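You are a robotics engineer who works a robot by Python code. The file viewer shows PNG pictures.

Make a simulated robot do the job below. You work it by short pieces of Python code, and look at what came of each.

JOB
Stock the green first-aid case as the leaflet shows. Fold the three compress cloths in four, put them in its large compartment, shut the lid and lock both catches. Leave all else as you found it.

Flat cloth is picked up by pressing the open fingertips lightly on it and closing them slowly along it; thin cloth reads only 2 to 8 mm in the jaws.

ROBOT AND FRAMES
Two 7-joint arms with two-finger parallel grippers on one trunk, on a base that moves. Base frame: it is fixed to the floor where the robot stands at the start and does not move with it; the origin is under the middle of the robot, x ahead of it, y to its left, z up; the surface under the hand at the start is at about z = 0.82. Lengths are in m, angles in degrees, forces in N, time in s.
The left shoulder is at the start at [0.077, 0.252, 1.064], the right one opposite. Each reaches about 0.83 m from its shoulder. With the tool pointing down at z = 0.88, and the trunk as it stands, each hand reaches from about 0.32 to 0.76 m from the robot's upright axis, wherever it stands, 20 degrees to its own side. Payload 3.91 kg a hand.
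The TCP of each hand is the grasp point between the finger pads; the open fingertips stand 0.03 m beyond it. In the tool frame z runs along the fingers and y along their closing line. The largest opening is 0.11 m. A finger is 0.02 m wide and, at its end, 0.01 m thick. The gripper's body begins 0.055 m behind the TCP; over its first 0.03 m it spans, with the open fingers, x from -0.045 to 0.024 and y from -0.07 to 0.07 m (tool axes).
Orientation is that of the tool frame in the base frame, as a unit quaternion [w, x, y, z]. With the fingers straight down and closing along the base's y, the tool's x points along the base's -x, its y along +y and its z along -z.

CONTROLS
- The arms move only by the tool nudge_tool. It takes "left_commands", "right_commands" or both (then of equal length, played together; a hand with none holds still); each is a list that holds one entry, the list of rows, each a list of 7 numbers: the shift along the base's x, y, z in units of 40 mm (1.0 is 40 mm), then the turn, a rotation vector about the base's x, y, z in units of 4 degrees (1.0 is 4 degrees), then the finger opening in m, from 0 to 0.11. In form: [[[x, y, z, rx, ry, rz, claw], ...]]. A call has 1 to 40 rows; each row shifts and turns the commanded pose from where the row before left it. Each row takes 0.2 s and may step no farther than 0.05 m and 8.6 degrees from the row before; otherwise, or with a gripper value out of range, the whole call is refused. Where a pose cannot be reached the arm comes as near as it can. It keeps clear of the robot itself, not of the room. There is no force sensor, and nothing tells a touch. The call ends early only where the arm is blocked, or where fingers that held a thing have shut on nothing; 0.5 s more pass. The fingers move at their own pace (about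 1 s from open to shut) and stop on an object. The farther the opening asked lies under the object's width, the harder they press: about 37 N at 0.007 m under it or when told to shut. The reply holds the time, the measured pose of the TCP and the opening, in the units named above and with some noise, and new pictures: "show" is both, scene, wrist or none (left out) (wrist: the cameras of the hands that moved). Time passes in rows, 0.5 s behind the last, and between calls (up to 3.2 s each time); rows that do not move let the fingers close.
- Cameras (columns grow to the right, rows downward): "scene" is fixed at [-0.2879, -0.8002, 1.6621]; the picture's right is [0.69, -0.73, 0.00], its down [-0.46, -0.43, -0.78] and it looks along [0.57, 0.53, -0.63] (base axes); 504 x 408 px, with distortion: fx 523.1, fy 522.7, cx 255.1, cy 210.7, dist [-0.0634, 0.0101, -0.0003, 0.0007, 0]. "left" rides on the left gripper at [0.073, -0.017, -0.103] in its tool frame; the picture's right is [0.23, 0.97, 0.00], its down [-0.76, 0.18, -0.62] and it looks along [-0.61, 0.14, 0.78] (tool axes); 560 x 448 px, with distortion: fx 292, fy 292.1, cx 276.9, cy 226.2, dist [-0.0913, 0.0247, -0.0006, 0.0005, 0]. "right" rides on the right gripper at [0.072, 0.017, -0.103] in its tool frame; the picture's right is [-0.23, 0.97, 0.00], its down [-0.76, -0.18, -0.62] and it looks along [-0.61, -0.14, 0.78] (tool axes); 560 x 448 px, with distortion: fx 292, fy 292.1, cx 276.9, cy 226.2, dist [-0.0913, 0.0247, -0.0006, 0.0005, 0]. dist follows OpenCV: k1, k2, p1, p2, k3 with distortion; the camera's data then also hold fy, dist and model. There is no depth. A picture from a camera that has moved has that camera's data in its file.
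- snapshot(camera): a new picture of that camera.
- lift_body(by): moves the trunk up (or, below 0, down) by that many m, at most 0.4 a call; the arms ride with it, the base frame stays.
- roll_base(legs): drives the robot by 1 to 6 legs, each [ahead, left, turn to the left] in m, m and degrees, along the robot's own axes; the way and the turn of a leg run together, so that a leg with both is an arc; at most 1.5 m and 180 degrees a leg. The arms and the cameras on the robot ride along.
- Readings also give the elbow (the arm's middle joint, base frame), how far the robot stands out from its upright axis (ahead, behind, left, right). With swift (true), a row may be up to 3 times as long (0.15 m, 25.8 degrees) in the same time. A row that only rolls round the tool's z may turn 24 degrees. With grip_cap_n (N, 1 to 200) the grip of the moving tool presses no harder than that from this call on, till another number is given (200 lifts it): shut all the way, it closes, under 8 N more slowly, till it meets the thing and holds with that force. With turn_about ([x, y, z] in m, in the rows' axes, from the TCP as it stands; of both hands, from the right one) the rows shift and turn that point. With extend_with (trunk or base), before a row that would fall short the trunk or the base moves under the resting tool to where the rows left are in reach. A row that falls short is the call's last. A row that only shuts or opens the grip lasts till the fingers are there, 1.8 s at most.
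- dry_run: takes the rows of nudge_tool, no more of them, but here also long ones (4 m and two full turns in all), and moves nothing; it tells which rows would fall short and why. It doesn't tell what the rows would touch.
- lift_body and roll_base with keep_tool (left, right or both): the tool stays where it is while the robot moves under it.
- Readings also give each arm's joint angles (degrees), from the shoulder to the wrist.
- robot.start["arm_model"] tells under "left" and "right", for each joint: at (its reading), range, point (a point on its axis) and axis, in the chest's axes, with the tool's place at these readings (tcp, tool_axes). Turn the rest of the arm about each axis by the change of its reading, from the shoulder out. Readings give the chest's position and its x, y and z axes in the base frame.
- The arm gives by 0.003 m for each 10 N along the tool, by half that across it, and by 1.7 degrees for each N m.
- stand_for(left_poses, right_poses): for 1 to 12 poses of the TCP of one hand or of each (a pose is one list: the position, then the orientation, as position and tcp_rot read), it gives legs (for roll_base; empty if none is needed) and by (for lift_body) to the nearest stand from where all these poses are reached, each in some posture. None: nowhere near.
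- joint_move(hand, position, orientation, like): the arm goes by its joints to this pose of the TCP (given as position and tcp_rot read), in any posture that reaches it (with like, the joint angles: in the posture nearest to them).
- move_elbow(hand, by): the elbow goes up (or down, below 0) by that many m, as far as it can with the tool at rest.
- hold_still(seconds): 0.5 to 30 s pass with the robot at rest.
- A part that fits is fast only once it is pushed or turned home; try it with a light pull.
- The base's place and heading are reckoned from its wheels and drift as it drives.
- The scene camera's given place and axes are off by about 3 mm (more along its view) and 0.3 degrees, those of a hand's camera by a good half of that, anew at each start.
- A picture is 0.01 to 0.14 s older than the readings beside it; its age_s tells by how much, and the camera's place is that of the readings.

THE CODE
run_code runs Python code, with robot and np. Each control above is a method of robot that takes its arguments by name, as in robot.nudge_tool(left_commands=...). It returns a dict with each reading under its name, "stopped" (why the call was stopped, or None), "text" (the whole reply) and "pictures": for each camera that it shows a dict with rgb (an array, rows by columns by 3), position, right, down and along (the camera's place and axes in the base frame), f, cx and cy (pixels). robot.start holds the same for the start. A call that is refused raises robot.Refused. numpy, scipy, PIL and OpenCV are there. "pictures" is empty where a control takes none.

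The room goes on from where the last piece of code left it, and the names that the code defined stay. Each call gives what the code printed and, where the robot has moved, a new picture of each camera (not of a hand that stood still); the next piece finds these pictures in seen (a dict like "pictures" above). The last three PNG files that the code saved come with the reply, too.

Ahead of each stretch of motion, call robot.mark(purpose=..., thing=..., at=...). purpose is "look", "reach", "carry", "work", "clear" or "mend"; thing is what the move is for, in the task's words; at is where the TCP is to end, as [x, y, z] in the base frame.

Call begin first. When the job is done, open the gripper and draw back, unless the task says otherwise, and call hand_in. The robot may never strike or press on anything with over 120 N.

Request:
begin()

```text
The code runs in /workdir/runs/start0.
time: 0.0
left_position: [0.5137, 0.216, 1.0627]
left_tcp_rot: [0.0, -0.005, 1.0, -0.001]
left_opening: 0.11
left_joint angles: [152.2, 40.5, -99.5, 94.9, -66.4, 98.2, -125.2]
left_elbow: [0.315, 0.4459, 1.1971]
right_position: [0.4069, -0.139, 1.0585]
right_tcp_rot: [0.003, -0.003, 1.0, -0.002]
right_opening: 0.11
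right_joint angles: [150.0, 37.7, -88.5, 115.3, -62.3, 97.2, -100.8]
right_elbow: [0.3249, -0.432, 1.1971]
trunk travel left (down, up): [-0.327, 0.187]
robot x, y, heading: [-0.0031, -0.0026, -0.2]
stands out: [0.56, 0.31, 0.52, 0.5]
chest position: [0.0595, 0.0001, 1.0752]
chest axes: [[0.847, 0.0, -0.5316], [0.0, 1.0, 0.0], [0.5316, 0.0, 0.847]]
at 0 s; pictures: scene, right, left
```

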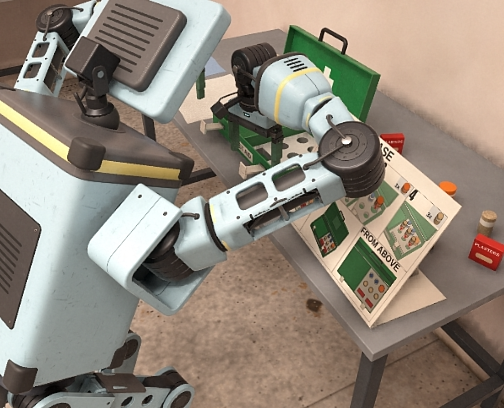

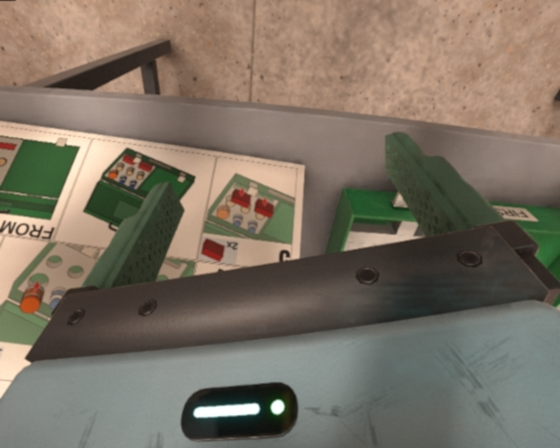

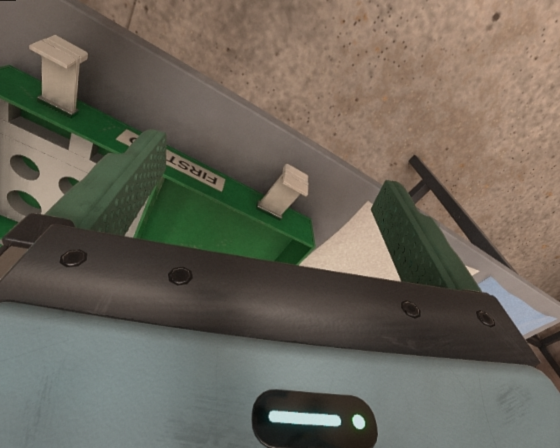

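```python
from PIL import Image
import cv2, json
print(robot.start.keys())
for k,v in robot.start.items():
    if k not in('pictures','text'): print(k, v)
P=robot.start['pictures']
for c in P:
    print(c,{k:v for k,v in P[c].items() if k!='rgb'})
def up(p,name,s=3,box=None):
    im=Image.fromarray(p['rgb'] if isinstance(p,dict) else p)
    if box: im=im.crop(box)
    im=im.resize((int(im.width*s),int(im.height*s)),Image.LANCZOS); im.save(name)
up(P['scene'],'a.png',4,(170,0,504,370))
up(P['right'],'b.png',3)
up(P['left'],'c.png',2)
```

```text
dict_keys(['stopped', 'text', 'time', 'left_position', 'left_tcp_rot', 'left_opening', 'left_joint angles', 'left_elbow', 'right_position', 'right_tcp_rot', 'right_opening', 'right_joint angles', 'right_elbow', 'trunk travel left (down, up)', 'robot x, y, heading', 'stands out', 'chest position', 'chest axes', 'pictures', 'arm_model'])
stopped None
time 0.0
left_position [0.5137, 0.216, 1.0627]
left_tcp_rot [0.0, -0.005, 1.0, -0.001]
left_opening 0.11
left_joint angles [152.2, 40.5, -99.5, 94.9, -66.4, 98.2, -125.2]
left_elbow [0.315, 0.4459, 1.1971]
right_position [0.4069, -0.139, 1.0585]
right_tcp_rot [0.003, -0.003, 1.0, -0.002]
right_opening 0.11
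right_joint angles [150.0, 37.7, -88.5, 115.3, -62.3, 97.2, -100.8]
right_elbow [0.3249, -0.432, 1.1971]
trunk travel left (down, up) [-0.327, 0.187]
robot x, y, heading [-0.0031, -0.0026, -0.2]
stands out [0.56, 0.31, 0.52, 0.5]
chest position [0.0595, 0.0001, 1.0752]
chest axes [[0.847, 0.0, -0.5316], [0.0, 1.0, 0.0], [0.5316, 0.0, 0.847]]
arm_model {'left': {'at': [152.16, 40.49, -99.52, 94.94, -66.42, 98.21, -125.16], 'range': [[-66.0, 170.0], [-23.0, 147.0], [-147.0, 147.0], [2.0, 144.0], [-164.0, 164.0], [-115.0, 115.0], [-172.0, 172.0]], 'point': [[0.02, 0.182, 0.0], [0.02, 0.252, 0.0], [0.0555, 0.3168, 0.0671], [0.1515, 0.4456, 0.2385], [0.2039, 0.3841, 0.3021], [0.2902, 0.2164, 0.3918], [0.3194, 0.2163, 0.3452]], 'axis': [[0.0, -1.0, 0.0], [-0.8843, 0.0, 0.4669], [-0.3551, -0.6494, -0.6725], [0.822, 0.1257, -0.5554], [-0.413, 0.8031, -0.4294], [0.6882, 0.5841, 0.4305], [-0.5314, 0.0019, 0.8471]], 'slides': [False, False, False, False, False, False, False], 'tcp': [0.3911, 0.216, 0.2308], 'tool_axes': [[-0.8471, -0.0101, -0.5314], [-0.0075, 0.9999, -0.0069], [0.5314, -0.0019, -0.8471]]}, 'right': {'at': [150.01, 37.71, -88.49, 115.28, -62.25, 97.16, -100.84], 'range': [[-66.0, 170.0], [-23.0, 147.0], [-147.0, 147.0], [2.0, 144.0], [-164.0, 164.0], [-115.0, 115.0], [-172.0, 172.0]], 'point': [[0.02, -0.182, 0.0], [0.02, -0.252, 0.0], [0.0595, -0.3131, 0.0684], [0.1601, -0.4319, 0.2443], [0.1829, -0.3423, 0.2893], [0.2011, -0.1384, 0.3308], [0.2305, -0.1386, 0.2843]], 'axis': [[0.0, -1.0, 0.0], [0.8661, 0.0, -0.4998], [0.3954, -0.6117, 0.6852], [-0.8739, -0.0209, 0.4856], [0.0868, 0.9763, 0.1982], [-0.8301, 0.1809, -0.5274], [0.5356, -0.0039, -0.8444]], 'slides': [False, False, False, False, False, False, False], 'tcp': [0.3028, -0.1391, 0.1703], 'tool_axes': [[-0.8444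, -0.0073, -0.5356], [-0.0041, 1.0, -0.0072], [0.5356, -0.0039, -0.8444]]}}
scene {'position': array([-0.2879, -0.8002,  1.6621]), 'right': array([ 0.6857, -0.7279,  0.    ]), 'down': array([-0.4579, -0.4313, -0.7774]), 'along': array([ 0.5658,  0.5331, -0.629 ]), 'f': 523.1, 'cx': 255.1, 'cy': 210.7, 'fy': 522.7, 'dist': array([-0.0634,  0.0101, -0.0003,  0.0007,  0.    ]), 'model': 'radial', 'age_s': 0.043}
right {'position': array([ 0.3332, -0.1218,  1.162 ]), 'right': array([ 0.2206,  0.9754, -0.0032]), 'down': array([ 0.7599, -0.1698,  0.6274]), 'along': array([ 0.6114, -0.1409, -0.7787]), 'f': 292.0, 'cx': 276.9, 'cy': 226.2, 'fy': 292.1, 'dist': array([-0.0913,  0.0247, -0.0006,  0.0005,  0.    ]), 'model': 'radial', 'age_s': 0.022}
left {'position': array([0.4408, 0.198 , 1.1662]), 'right': array([-0.2365,  0.9716, -0.0022]), 'down': array([0.76  , 0.1864, 0.6226]), 'along': array([ 0.6053,  0.1455, -0.7825]), 'f': 292.0, 'cx': 276.9, 'cy': 226.2, 'fy': 292.1, 'dist': array([-0.0913,  0.0247, -0.0006,  0.0005,  0.    ]), 'model': 'radial', 'age_s': 0.044}
at 0 s; pictures: a.png, b.png, c.png
```

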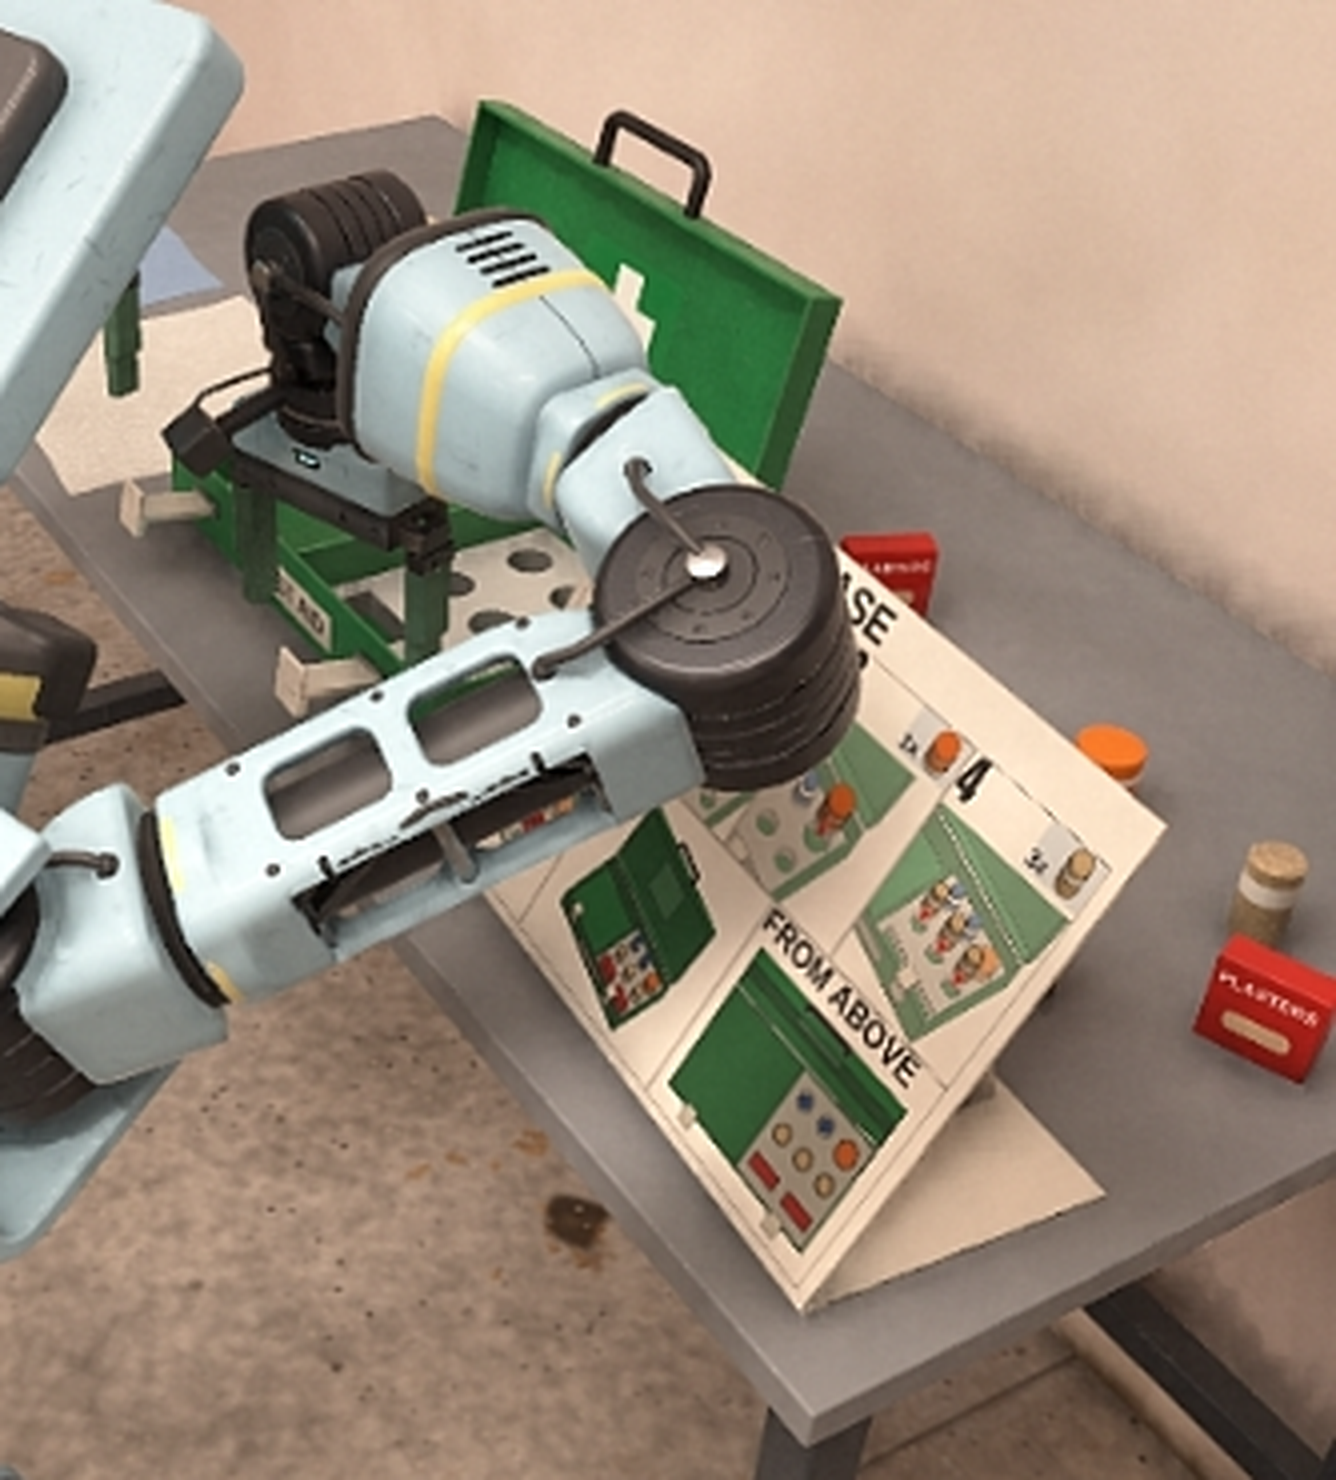

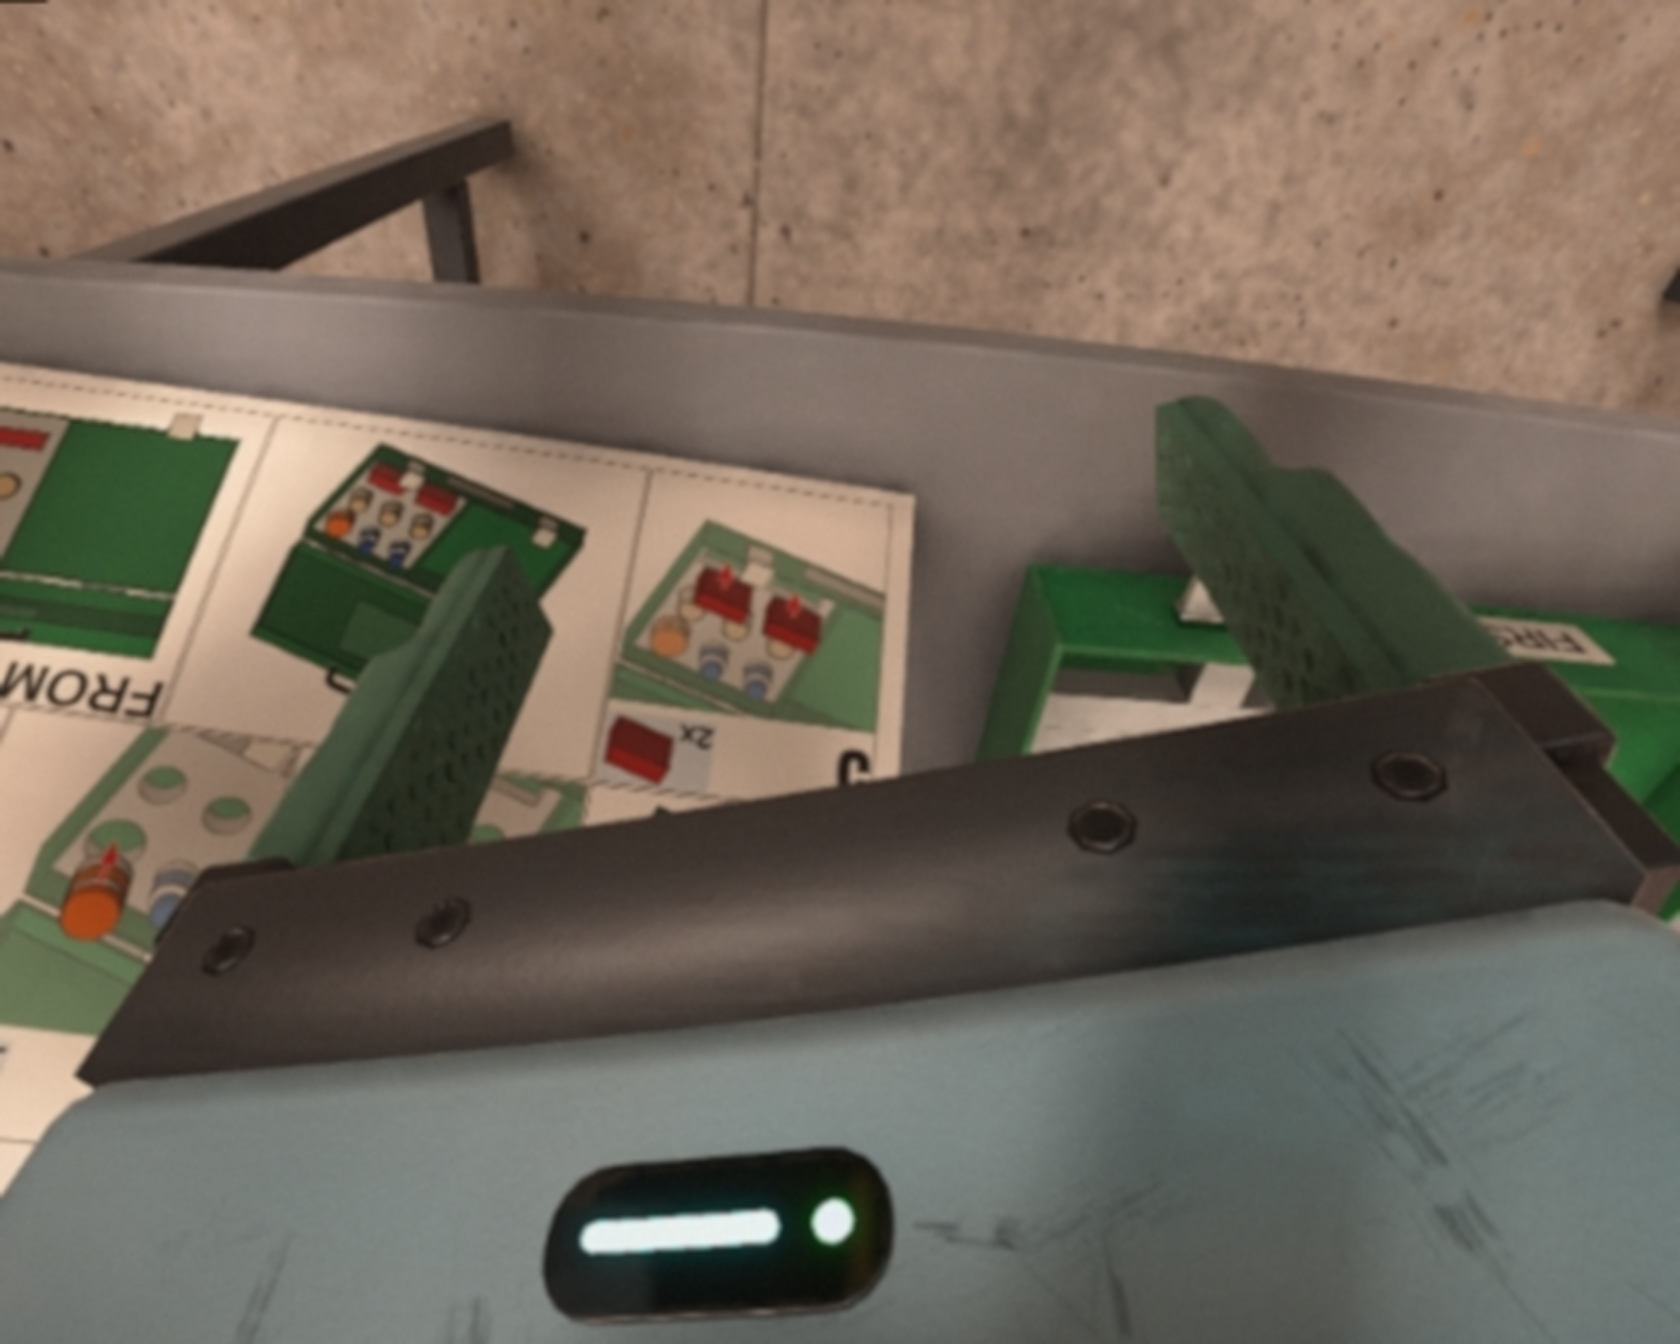

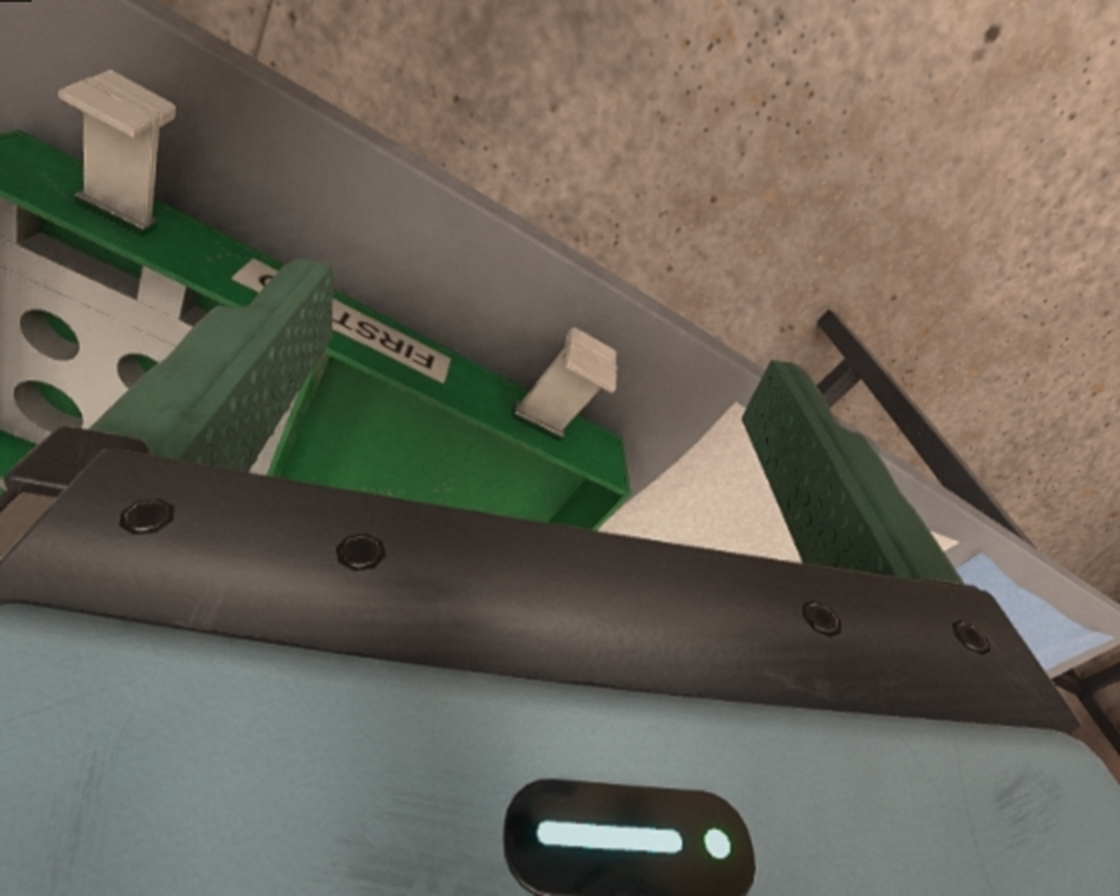

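```python
from scipy.spatial.transform import Rotation as Rot, Slerp
from PIL import ImageDraw
np.set_printoptions(precision=4,suppress=True,linewidth=160)
def Kd(p):
    return np.array([[p['f'],0,p['cx']],[0,p.get('fy',p['f']),p['cy']],[0,0,1.]]), np.array(p['dist'],float)
def Rc(p): return np.array([p['right'],p['down'],p['along']],float)
def ray(p,u,v):
    K,d=Kd(p)
    x=cv2.undistortPointsIter(np.array([[[u,v]]],float),K,d,None,None,(cv2.TERM_CRITERIA_COUNT|cv2.TERM_CRITERIA_EPS,100,1e-10))[0,0]
    r=Rc(p).T@np.array([x[0],x[1],1.]); return r/np.linalg.norm(r)
def onz(p,u,v,z=0.82):
    r=ray(p,u,v); o=np.array(p['position'],float); return o+r*(z-o[2])/r[2]
def proj(p,X):
    X=np.atleast_2d(np.array(X,float)); c=(X-np.array(p['position']))@Rc(p).T
    K,d=Kd(p); zz=np.where(c[:,2]>1e-4,c[:,2],np.nan)
    x=c[:,0]/zz; y=c[:,1]/zz; r2=x*x+y*y
    f=1+d[0]*r2+d[1]*r2*r2+d[4]*r2**3
    xd=x*f+2*d[2]*x*y+d[3]*(r2+2*x*x); yd=y*f+d[2]*(r2+2*y*y)+2*d[3]*x*y
    return np.stack([K[0,0]*xd+K[0,2],K[1,1]*yd+K[1,2]],1)
def tri(obs):
    A=np.zeros((3,3));b=np.zeros(3);L=[]
    for p,u,v in obs:
        r=ray(p,u,v);o=np.array(p['position'],float);M=np.eye(3)-np.outer(r,r);A+=M;b+=M@o;L.append((M,o))
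    X=np.linalg.solve(A,b); return X,[round(float(np.linalg.norm(M@(X-o))),4) for M,o in L]
def warp(p,O,ex,ey,w,h,res):
    ii,jj=np.meshgrid(np.arange(int(w/res)),np.arange(int(h/res)))
    X=np.array(O,float)+ii[...,None]*res*np.array(ex,float)+jj[...,None]*res*np.array(ey,float)
    uv=np.nan_to_num(proj(p,X.reshape(-1,3)),nan=-10).reshape(X.shape[0],X.shape[1],2).astype(np.float32)
    return cv2.remap(p['rgb'],uv[...,0],uv[...,1],cv2.INTER_CUBIC)
def ortho(p,name,x0,x1,y0,y1,z=0.82,res=0.001,grid=0.1):
    # up = +x, left = +y
    im=Image.fromarray(warp(p,[x1,y1,z],[0,-1,0],[-1,0,0],y1-y0,x1-x0,res)); d=ImageDraw.Draw(im,'RGBA')
    if grid:
        for x in np.arange(np.ceil(x0/grid)*grid,x1,grid):
            d.line([(0,(x1-x)/res),(im.width,(x1-x)/res)],fill=(0,255,255,70)); d.text((2,(x1-x)/res),'%.2f'%x,fill=(255,255,0,255))
        for y in np.arange(np.ceil(y0/grid)*grid,y1,grid):
            d.line([((y1-y)/res,0),((y1-y)/res,im.height)],fill=(0,255,255,70)); d.text(((y1-y)/res+2,2),'%.2f'%y,fill=(255,255,0,255))
    if name: im.save(name)
    return im
P0=P
ortho(P['scene'],'a.png',0.1,1.4,-0.9,1.2,res=0.0015)
ortho(P['right'],'b.png',0.2,0.9,-0.7,0.4,res=0.001)
ortho(P['left'],'c.png',0.2,1.1,-0.2,1.1,res=0.001)
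```

```text
at 0 s; pictures: a.png, b.png, c.png
```

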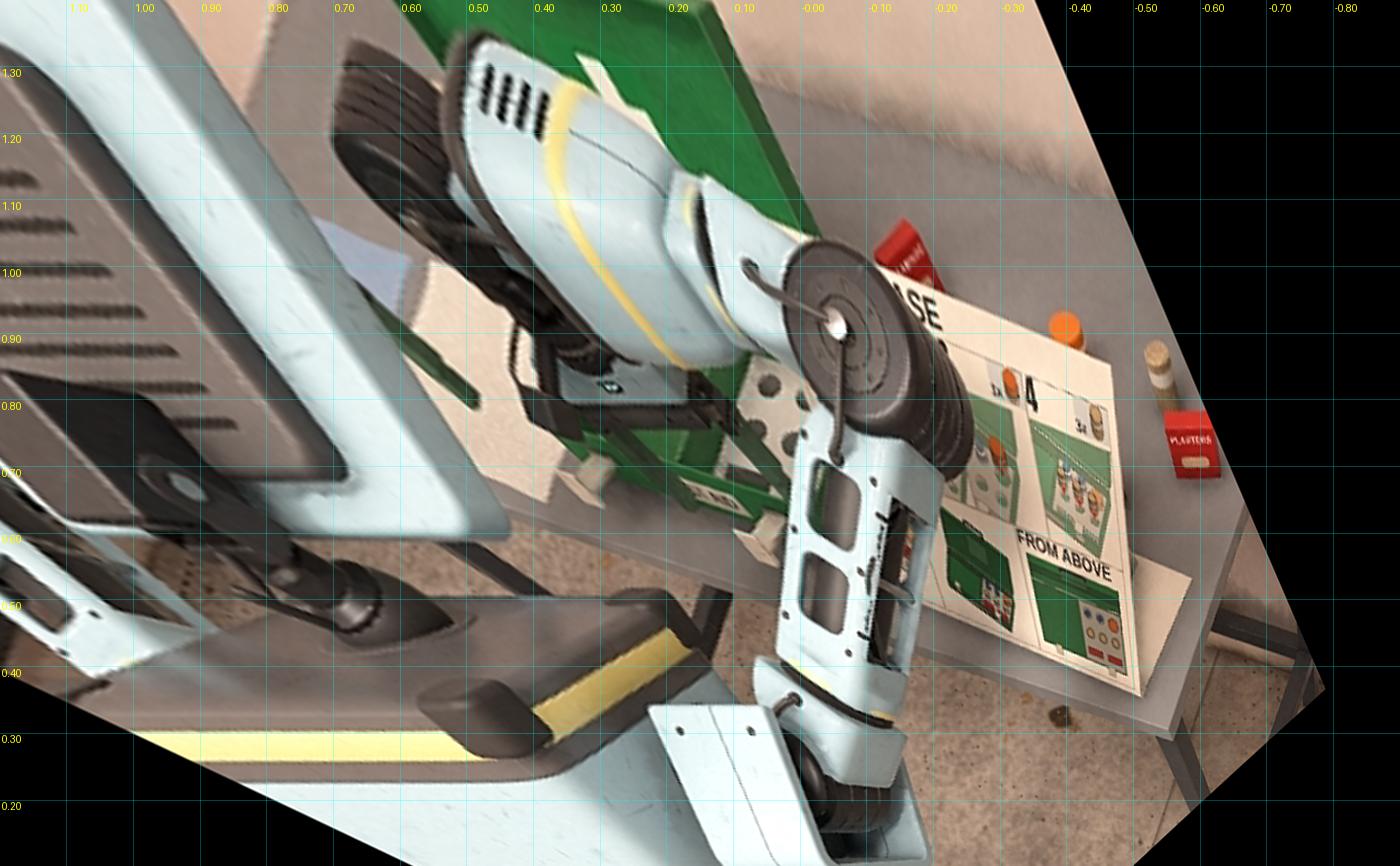

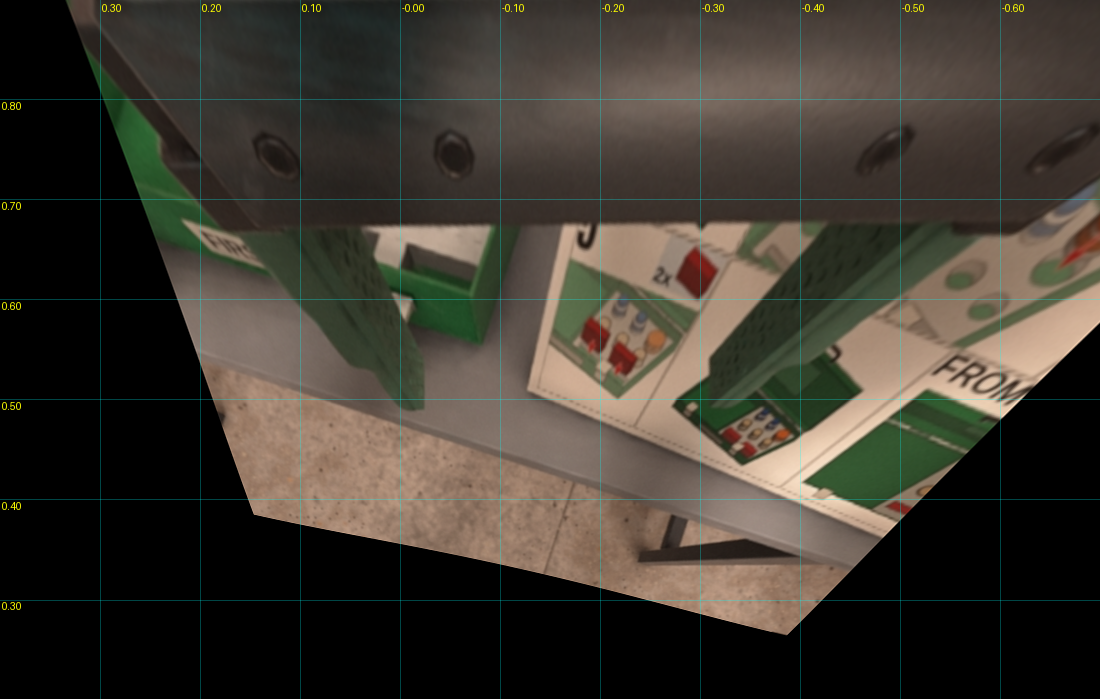

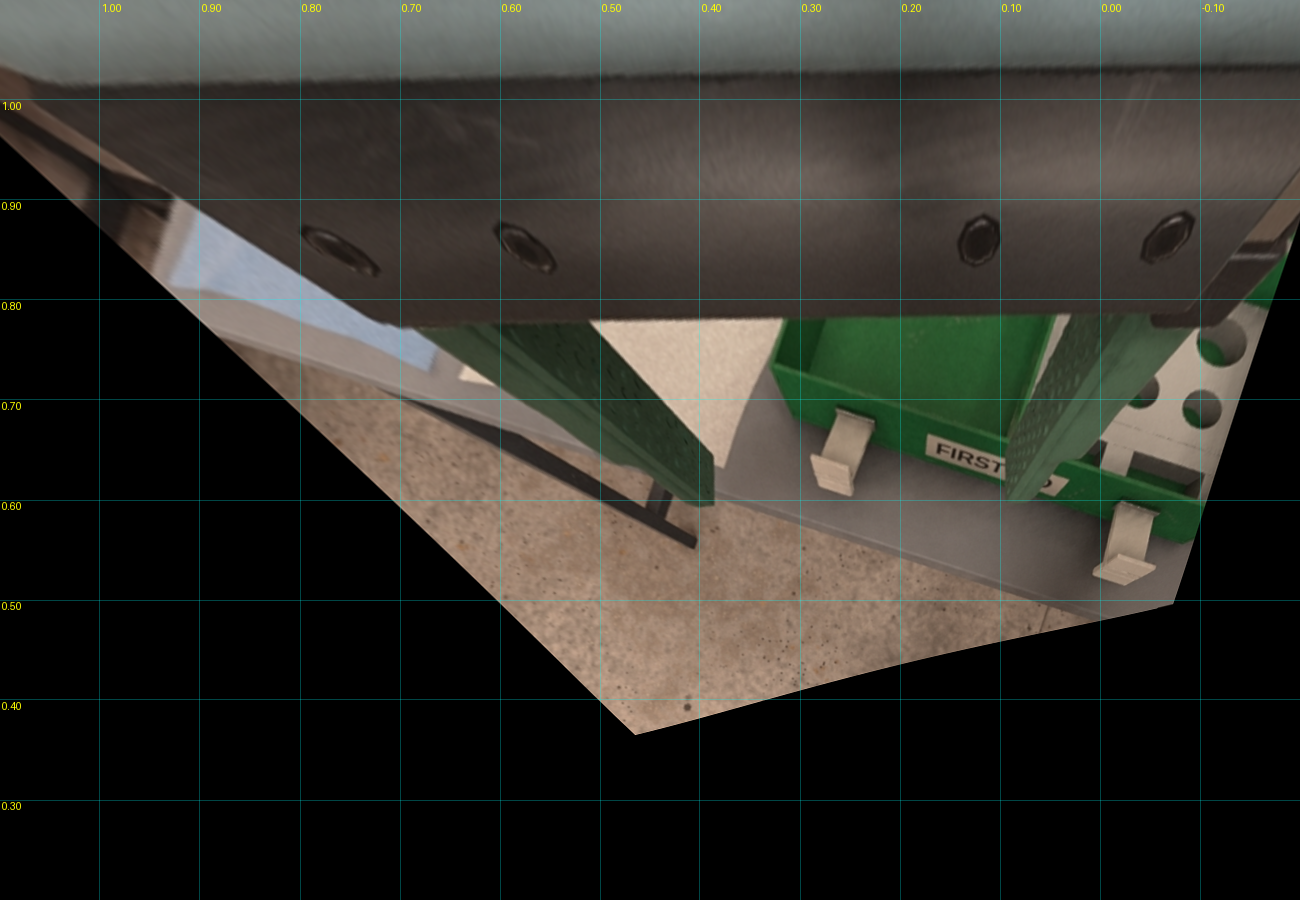

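```python
TH=np.radians(-18.6)
EU=np.array([np.cos(TH),np.sin(TH),0]); EV=np.array([-np.sin(TH),np.cos(TH),0]); EZ=np.array([0,0,1.])
def W(u,v,z): return u*EU+v*EV+z*EZ
def T(X): X=np.array(X,float); return np.array([X@EU,X@EV,X@EZ]).T
R0=Rot.from_matrix(np.diag([-1.,1,-1]))
def ori(yaw=0,pitch=0,roll=0):
    # yaw relative to table; pitch>0: fingers lean away from the camera side (forward); roll about tool x
    return Rot.from_euler('z',np.degrees(TH)+yaw,degrees=True)*Rot.from_euler('y',-pitch,degrees=True)*Rot.from_euler('x',roll,degrees=True)*R0
def q_of(R): x,y,z,w=R.as_quat(); return [float(w),float(x),float(y),float(z)]
def R_of(q): return Rot.from_quat([q[1],q[2],q[3],q[0]])
def pose(X,R): return [float(a) for a in X]+q_of(R)
for poses in ([pose(W(0.87,-0.32,0.88),ori()),pose(W(0.96,0.11,0.88),ori()),pose(W(0.6,0.2,0.9),ori()),pose(W(0.75,0.25,0.9),ori()),pose(W(0.8,-0.2,1.2),ori())],):
    print(robot.stand_for(right_poses=poses)['text'])
print(robot.dry_run(right_commands=[[[0,0,0.2/0.04,0,0,0,0.11],[0.2/0.04,-0.2/0.04,0,0,0,-4,0.11]]])['text'])
print(T(onz(P0['scene'],372,361)),T(onz(P0['scene'],481,267)),T(onz(P0['scene'],372,327)))
```

```text
legs: [[0.375, 0.0, 0.0]]
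by: 0.0
right hand would fall short: row 1, 2 (row 1: the arm would meet the robot's body; short by 0.055 m and 0.0 degrees; the last pose is in reach with the trunk moved by 0.05 m; with extend_with the robot looks for a place from which the rows are in reach)
[ 0.4544 -0.4376  0.82  ] [ 0.8309 -0.3555  0.82  ] [ 0.5047 -0.3725  0.82  ]
at 0 s; pictures: scene
```

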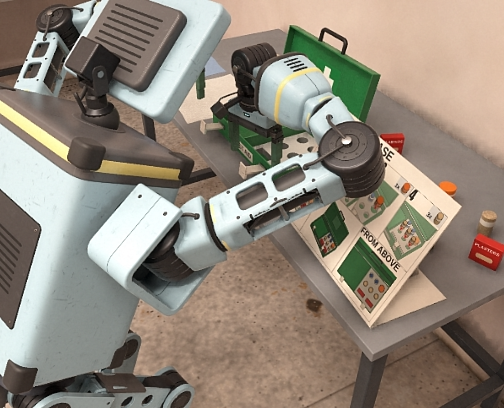

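```python
robot.mark(purpose="reach",thing="items behind the leaflet",at=[0.41,-0.14,1.24])
r=robot.lift_body(by=0.18); print(r['text'])
S=r
```

```text
time: 2.8
left_position: [0.5154, 0.2158, 1.2413]
left_tcp_rot: [-0.002, -0.005, 1.0, -0.001]
left_opening: 0.11
left_joint angles: [110.2, 32.4, -76.7, 77.5, -84.2, 110.9, -132.1]
left_elbow: [0.299, 0.4059, 1.3189]
right_position: [0.4086, -0.1391, 1.2365]
right_tcp_rot: [0.0, -0.003, 1.0, -0.002]
right_opening: 0.11
right_joint angles: [105.4, 31.1, -67.9, 102.4, -78.4, 113.6, -105.7]
right_elbow: [0.3053, -0.4001, 1.299]
trunk travel left (down, up): [-0.507, 0.007]
robot x, y, heading: [-0.0029, -0.0026, -0.2]
stands out: [0.57, 0.28, 0.48, 0.47]
chest position: [-0.0091, -0.0001, 1.2571]
chest axes: [[0.988, 0.0, -0.1544], [0.0, 1.0, 0.0], [0.1544, 0.0, 0.988]]
at 3 s; pictures: scene, right, left
```

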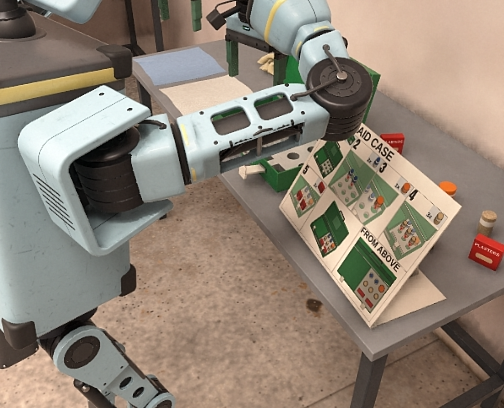

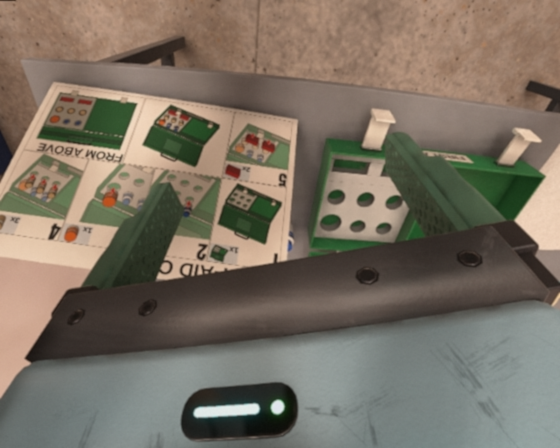

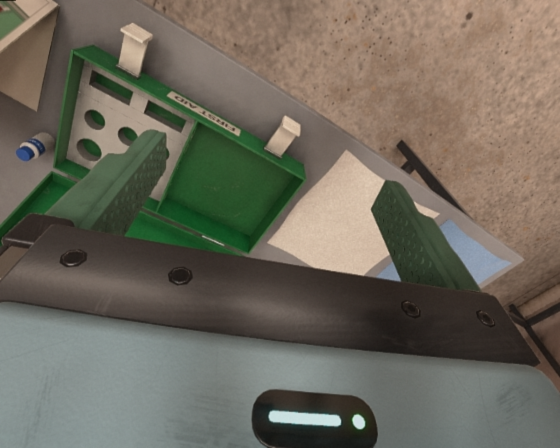

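```python
P1=dict(seen)
# leaflet corners
BL=onz(P1['right'],297.5,119.5); BR=onz(P1['right'],53,82); print(BL,BR,onz(P1['scene'],371.5,327.5),onz(P1['scene'],279,206))
ex=(BR-BL)/np.linalg.norm(BR-BL)
o=np.array(P1['scene']['position']); rr=ray(P1['scene'],461,207); t=((BR-o)@ex)/(rr@ex); TR=o+t*rr; print(TR,T(TR),T(BL),T(BR))
ey=(BR-TR); H=np.linalg.norm(ey); ey/=H; Wd=np.linalg.norm(BR-BL); TL=TR-ex*Wd
print(H,Wd)
Image.fromarray(warp(P1['scene'],TL-0.01*ex-0.01*ey,ex,ey,Wd+0.02,H+0.02,0.0003)).save('a.png')
Image.fromarray(warp(P1['right'],TL-0.01*ex-0.01*ey,ex,ey,Wd+0.02,H+0.02,0.0003)).save('b.png')
up(P1['scene'],'c.png',4,(110,20,400,220))
```

```text
[ 0.5114 -0.1262  0.82  ] [ 0.3473 -0.522   0.82  ] [ 0.3578 -0.514   0.82  ] [ 0.5261 -0.1182  0.82  ]
[ 0.4768 -0.5756  1.0954] [ 0.6355 -0.3935  1.0954] [0.5249 0.0435 0.82  ] [ 0.4957 -0.3839  0.82  ]
0.3090367806830836 0.42844997230235515
at 3 s; pictures: a.png, b.png, c.png
```

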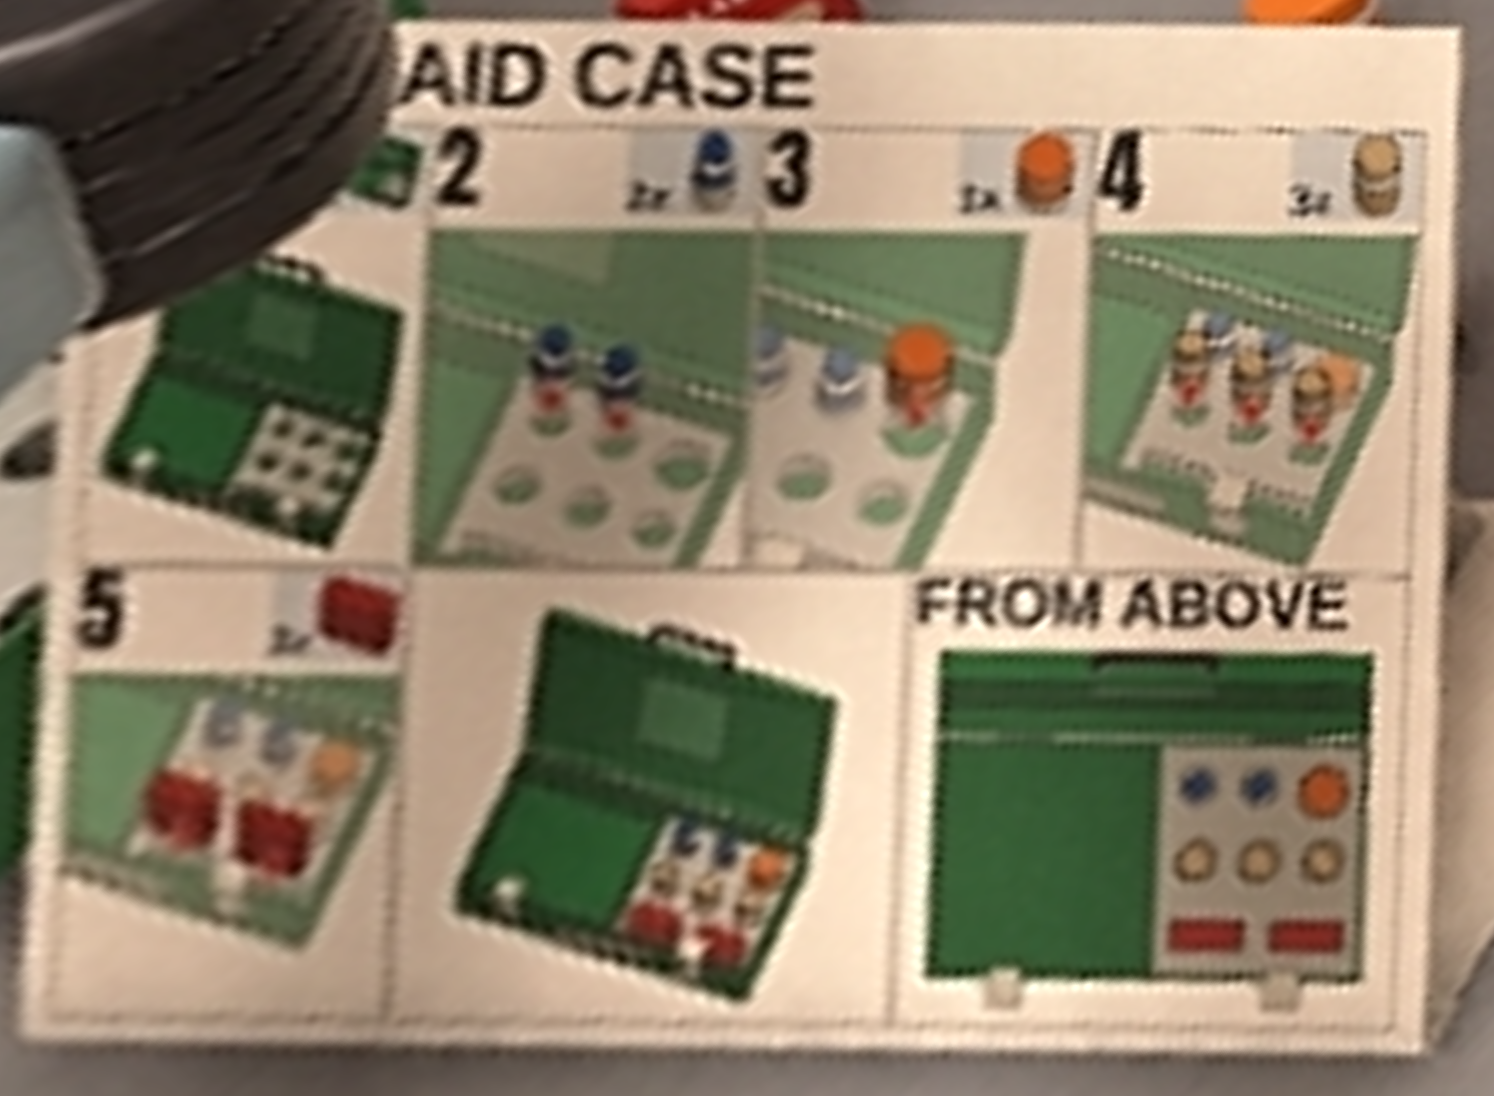

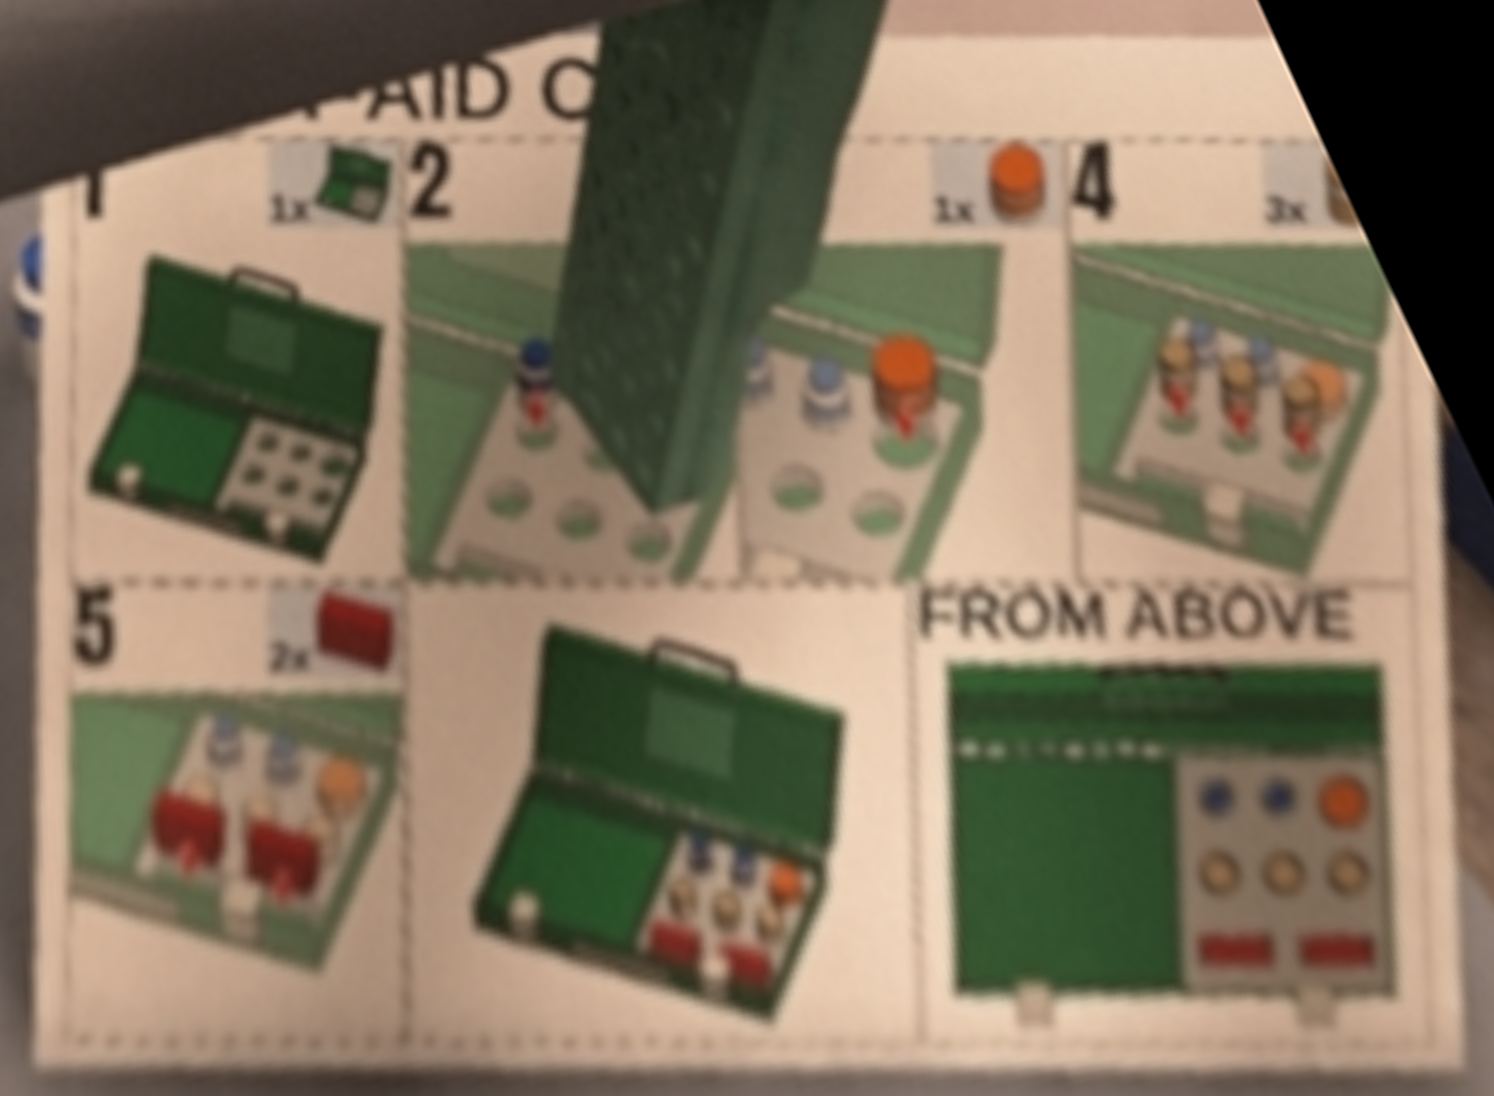

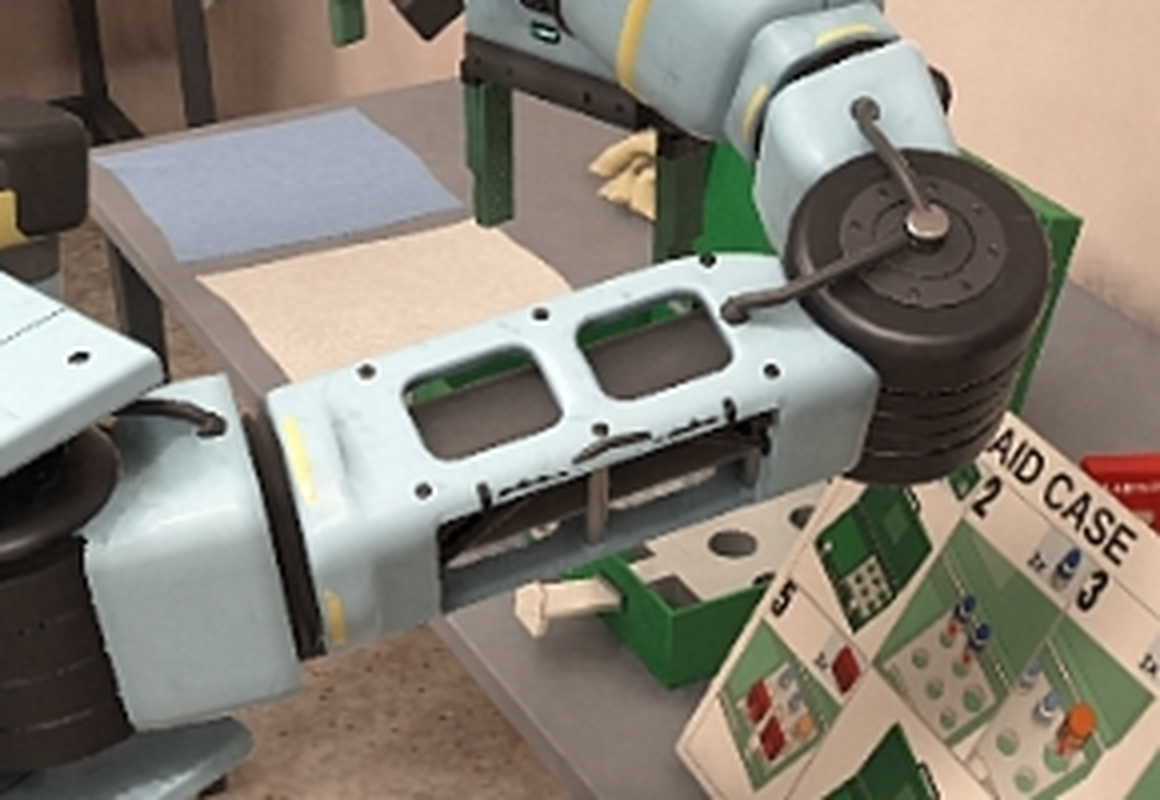

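```python
def onplane(p,u,v,n,d):
    o=np.array(p['position'],float); r=ray(p,u,v); return o+r*(d-o@n)/(r@n)
def orthoT(p,name,u0,u1,v0,v1,z=0.82,res=0.001,grid=0.05):
    im=Image.fromarray(warp(p,W(u1,v1,z),-EV,-EU,v1-v0,u1-u0,res)); d=ImageDraw.Draw(im,'RGBA')
    if grid:
        for x in np.arange(np.ceil(u0/grid)*grid,u1,grid):
            d.line([(0,(u1-x)/res),(im.width,(u1-x)/res)],fill=(0,255,255,60)); d.text((2,(u1-x)/res),'%.2f'%x,fill=(255,255,0,255))
        for y in np.arange(np.ceil(v0/grid)*grid,v1,grid):
            d.line([((v1-y)/res,0),((v1-y)/res,im.height)],fill=(0,255,255,60)); d.text(((v1-y)/res+2,2),'%.2f'%y,fill=(255,255,0,255))
    if name: im.save(name)
    return im
print('case FR top', [T(tri([(P1['left'],73,49),(P1['right'],326.5,139)])[0])], tri([(P1['left'],73,49),(P1['right'],326.5,139)])[1])
print('lid TR',T(onplane(P0['scene'],381,75,EV,0.095)),'lid TL',T(onplane(P0['scene'],290,25.5,EV,0.50)),'handle',T(onplane(P0['scene'],335,33,EV,0.3)))
orthoT(P1['left'],'a.png',0.4,1.0,-0.05,1.2,0.82,0.001)
orthoT(P1['scene'],'b.png',0.4,1.3,-0.5,1.2,0.82,0.0012,0.1)
AM=robot.start['arm_model']
def fk(hand,q,chest):
    m=AM[hand]; Rm=np.eye(3); t=np.zeros(3); pts=[]
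    for i in range(7):
        p=np.array(m['point'][i]); a=np.array(m['axis'][i]); a=a/np.linalg.norm(a)
        pts.append(Rm@p+t)
        Ri=Rot.from_rotvec(a*np.radians(q[i]-m['at'][i])).as_matrix()
        t=t+Rm@(p-Ri@p); Rm=Rm@Ri
    tcp=Rm@np.array(m['tcp'])+t; ax=Rm@np.array(m['tool_axes']).T
    cp,ca=chest
    return cp+ca@tcp, ca@ax, np.array([cp+ca@p for p in pts])
def chest_of(S): return np.array(S['chest position']),np.array(S['chest axes']).T
print(fk('right',S['right_joint angles'],chest_of(S)))
```

```text
case FR top [array([0.55  , 0.0951, 0.8589])] [0.009, 0.009]
lid TR [0.8497 0.095  1.1006] lid TL [0.8241 0.5    1.1053] handle [0.8466 0.3    1.1431]
(array([ 0.4084, -0.1389,  1.2369]), array([[-0.9999, -0.0084,  0.0015],
       [-0.0083,  1.    , -0.0039],
       [-0.0015, -0.0039, -0.9999]]), array([[ 0.0107, -0.1821,  1.254 ],
       [ 0.0107, -0.2521,  1.254 ],
       [ 0.0956, -0.3037,  1.2637],
       [ 0.3068, -0.4003,  1.2992],
       [ 0.358 , -0.3231,  1.3439],
       [ 0.4082, -0.1382,  1.4269],
       [ 0.4082, -0.1384,  1.3719]]))
at 3 s; pictures: a.png, b.png
```

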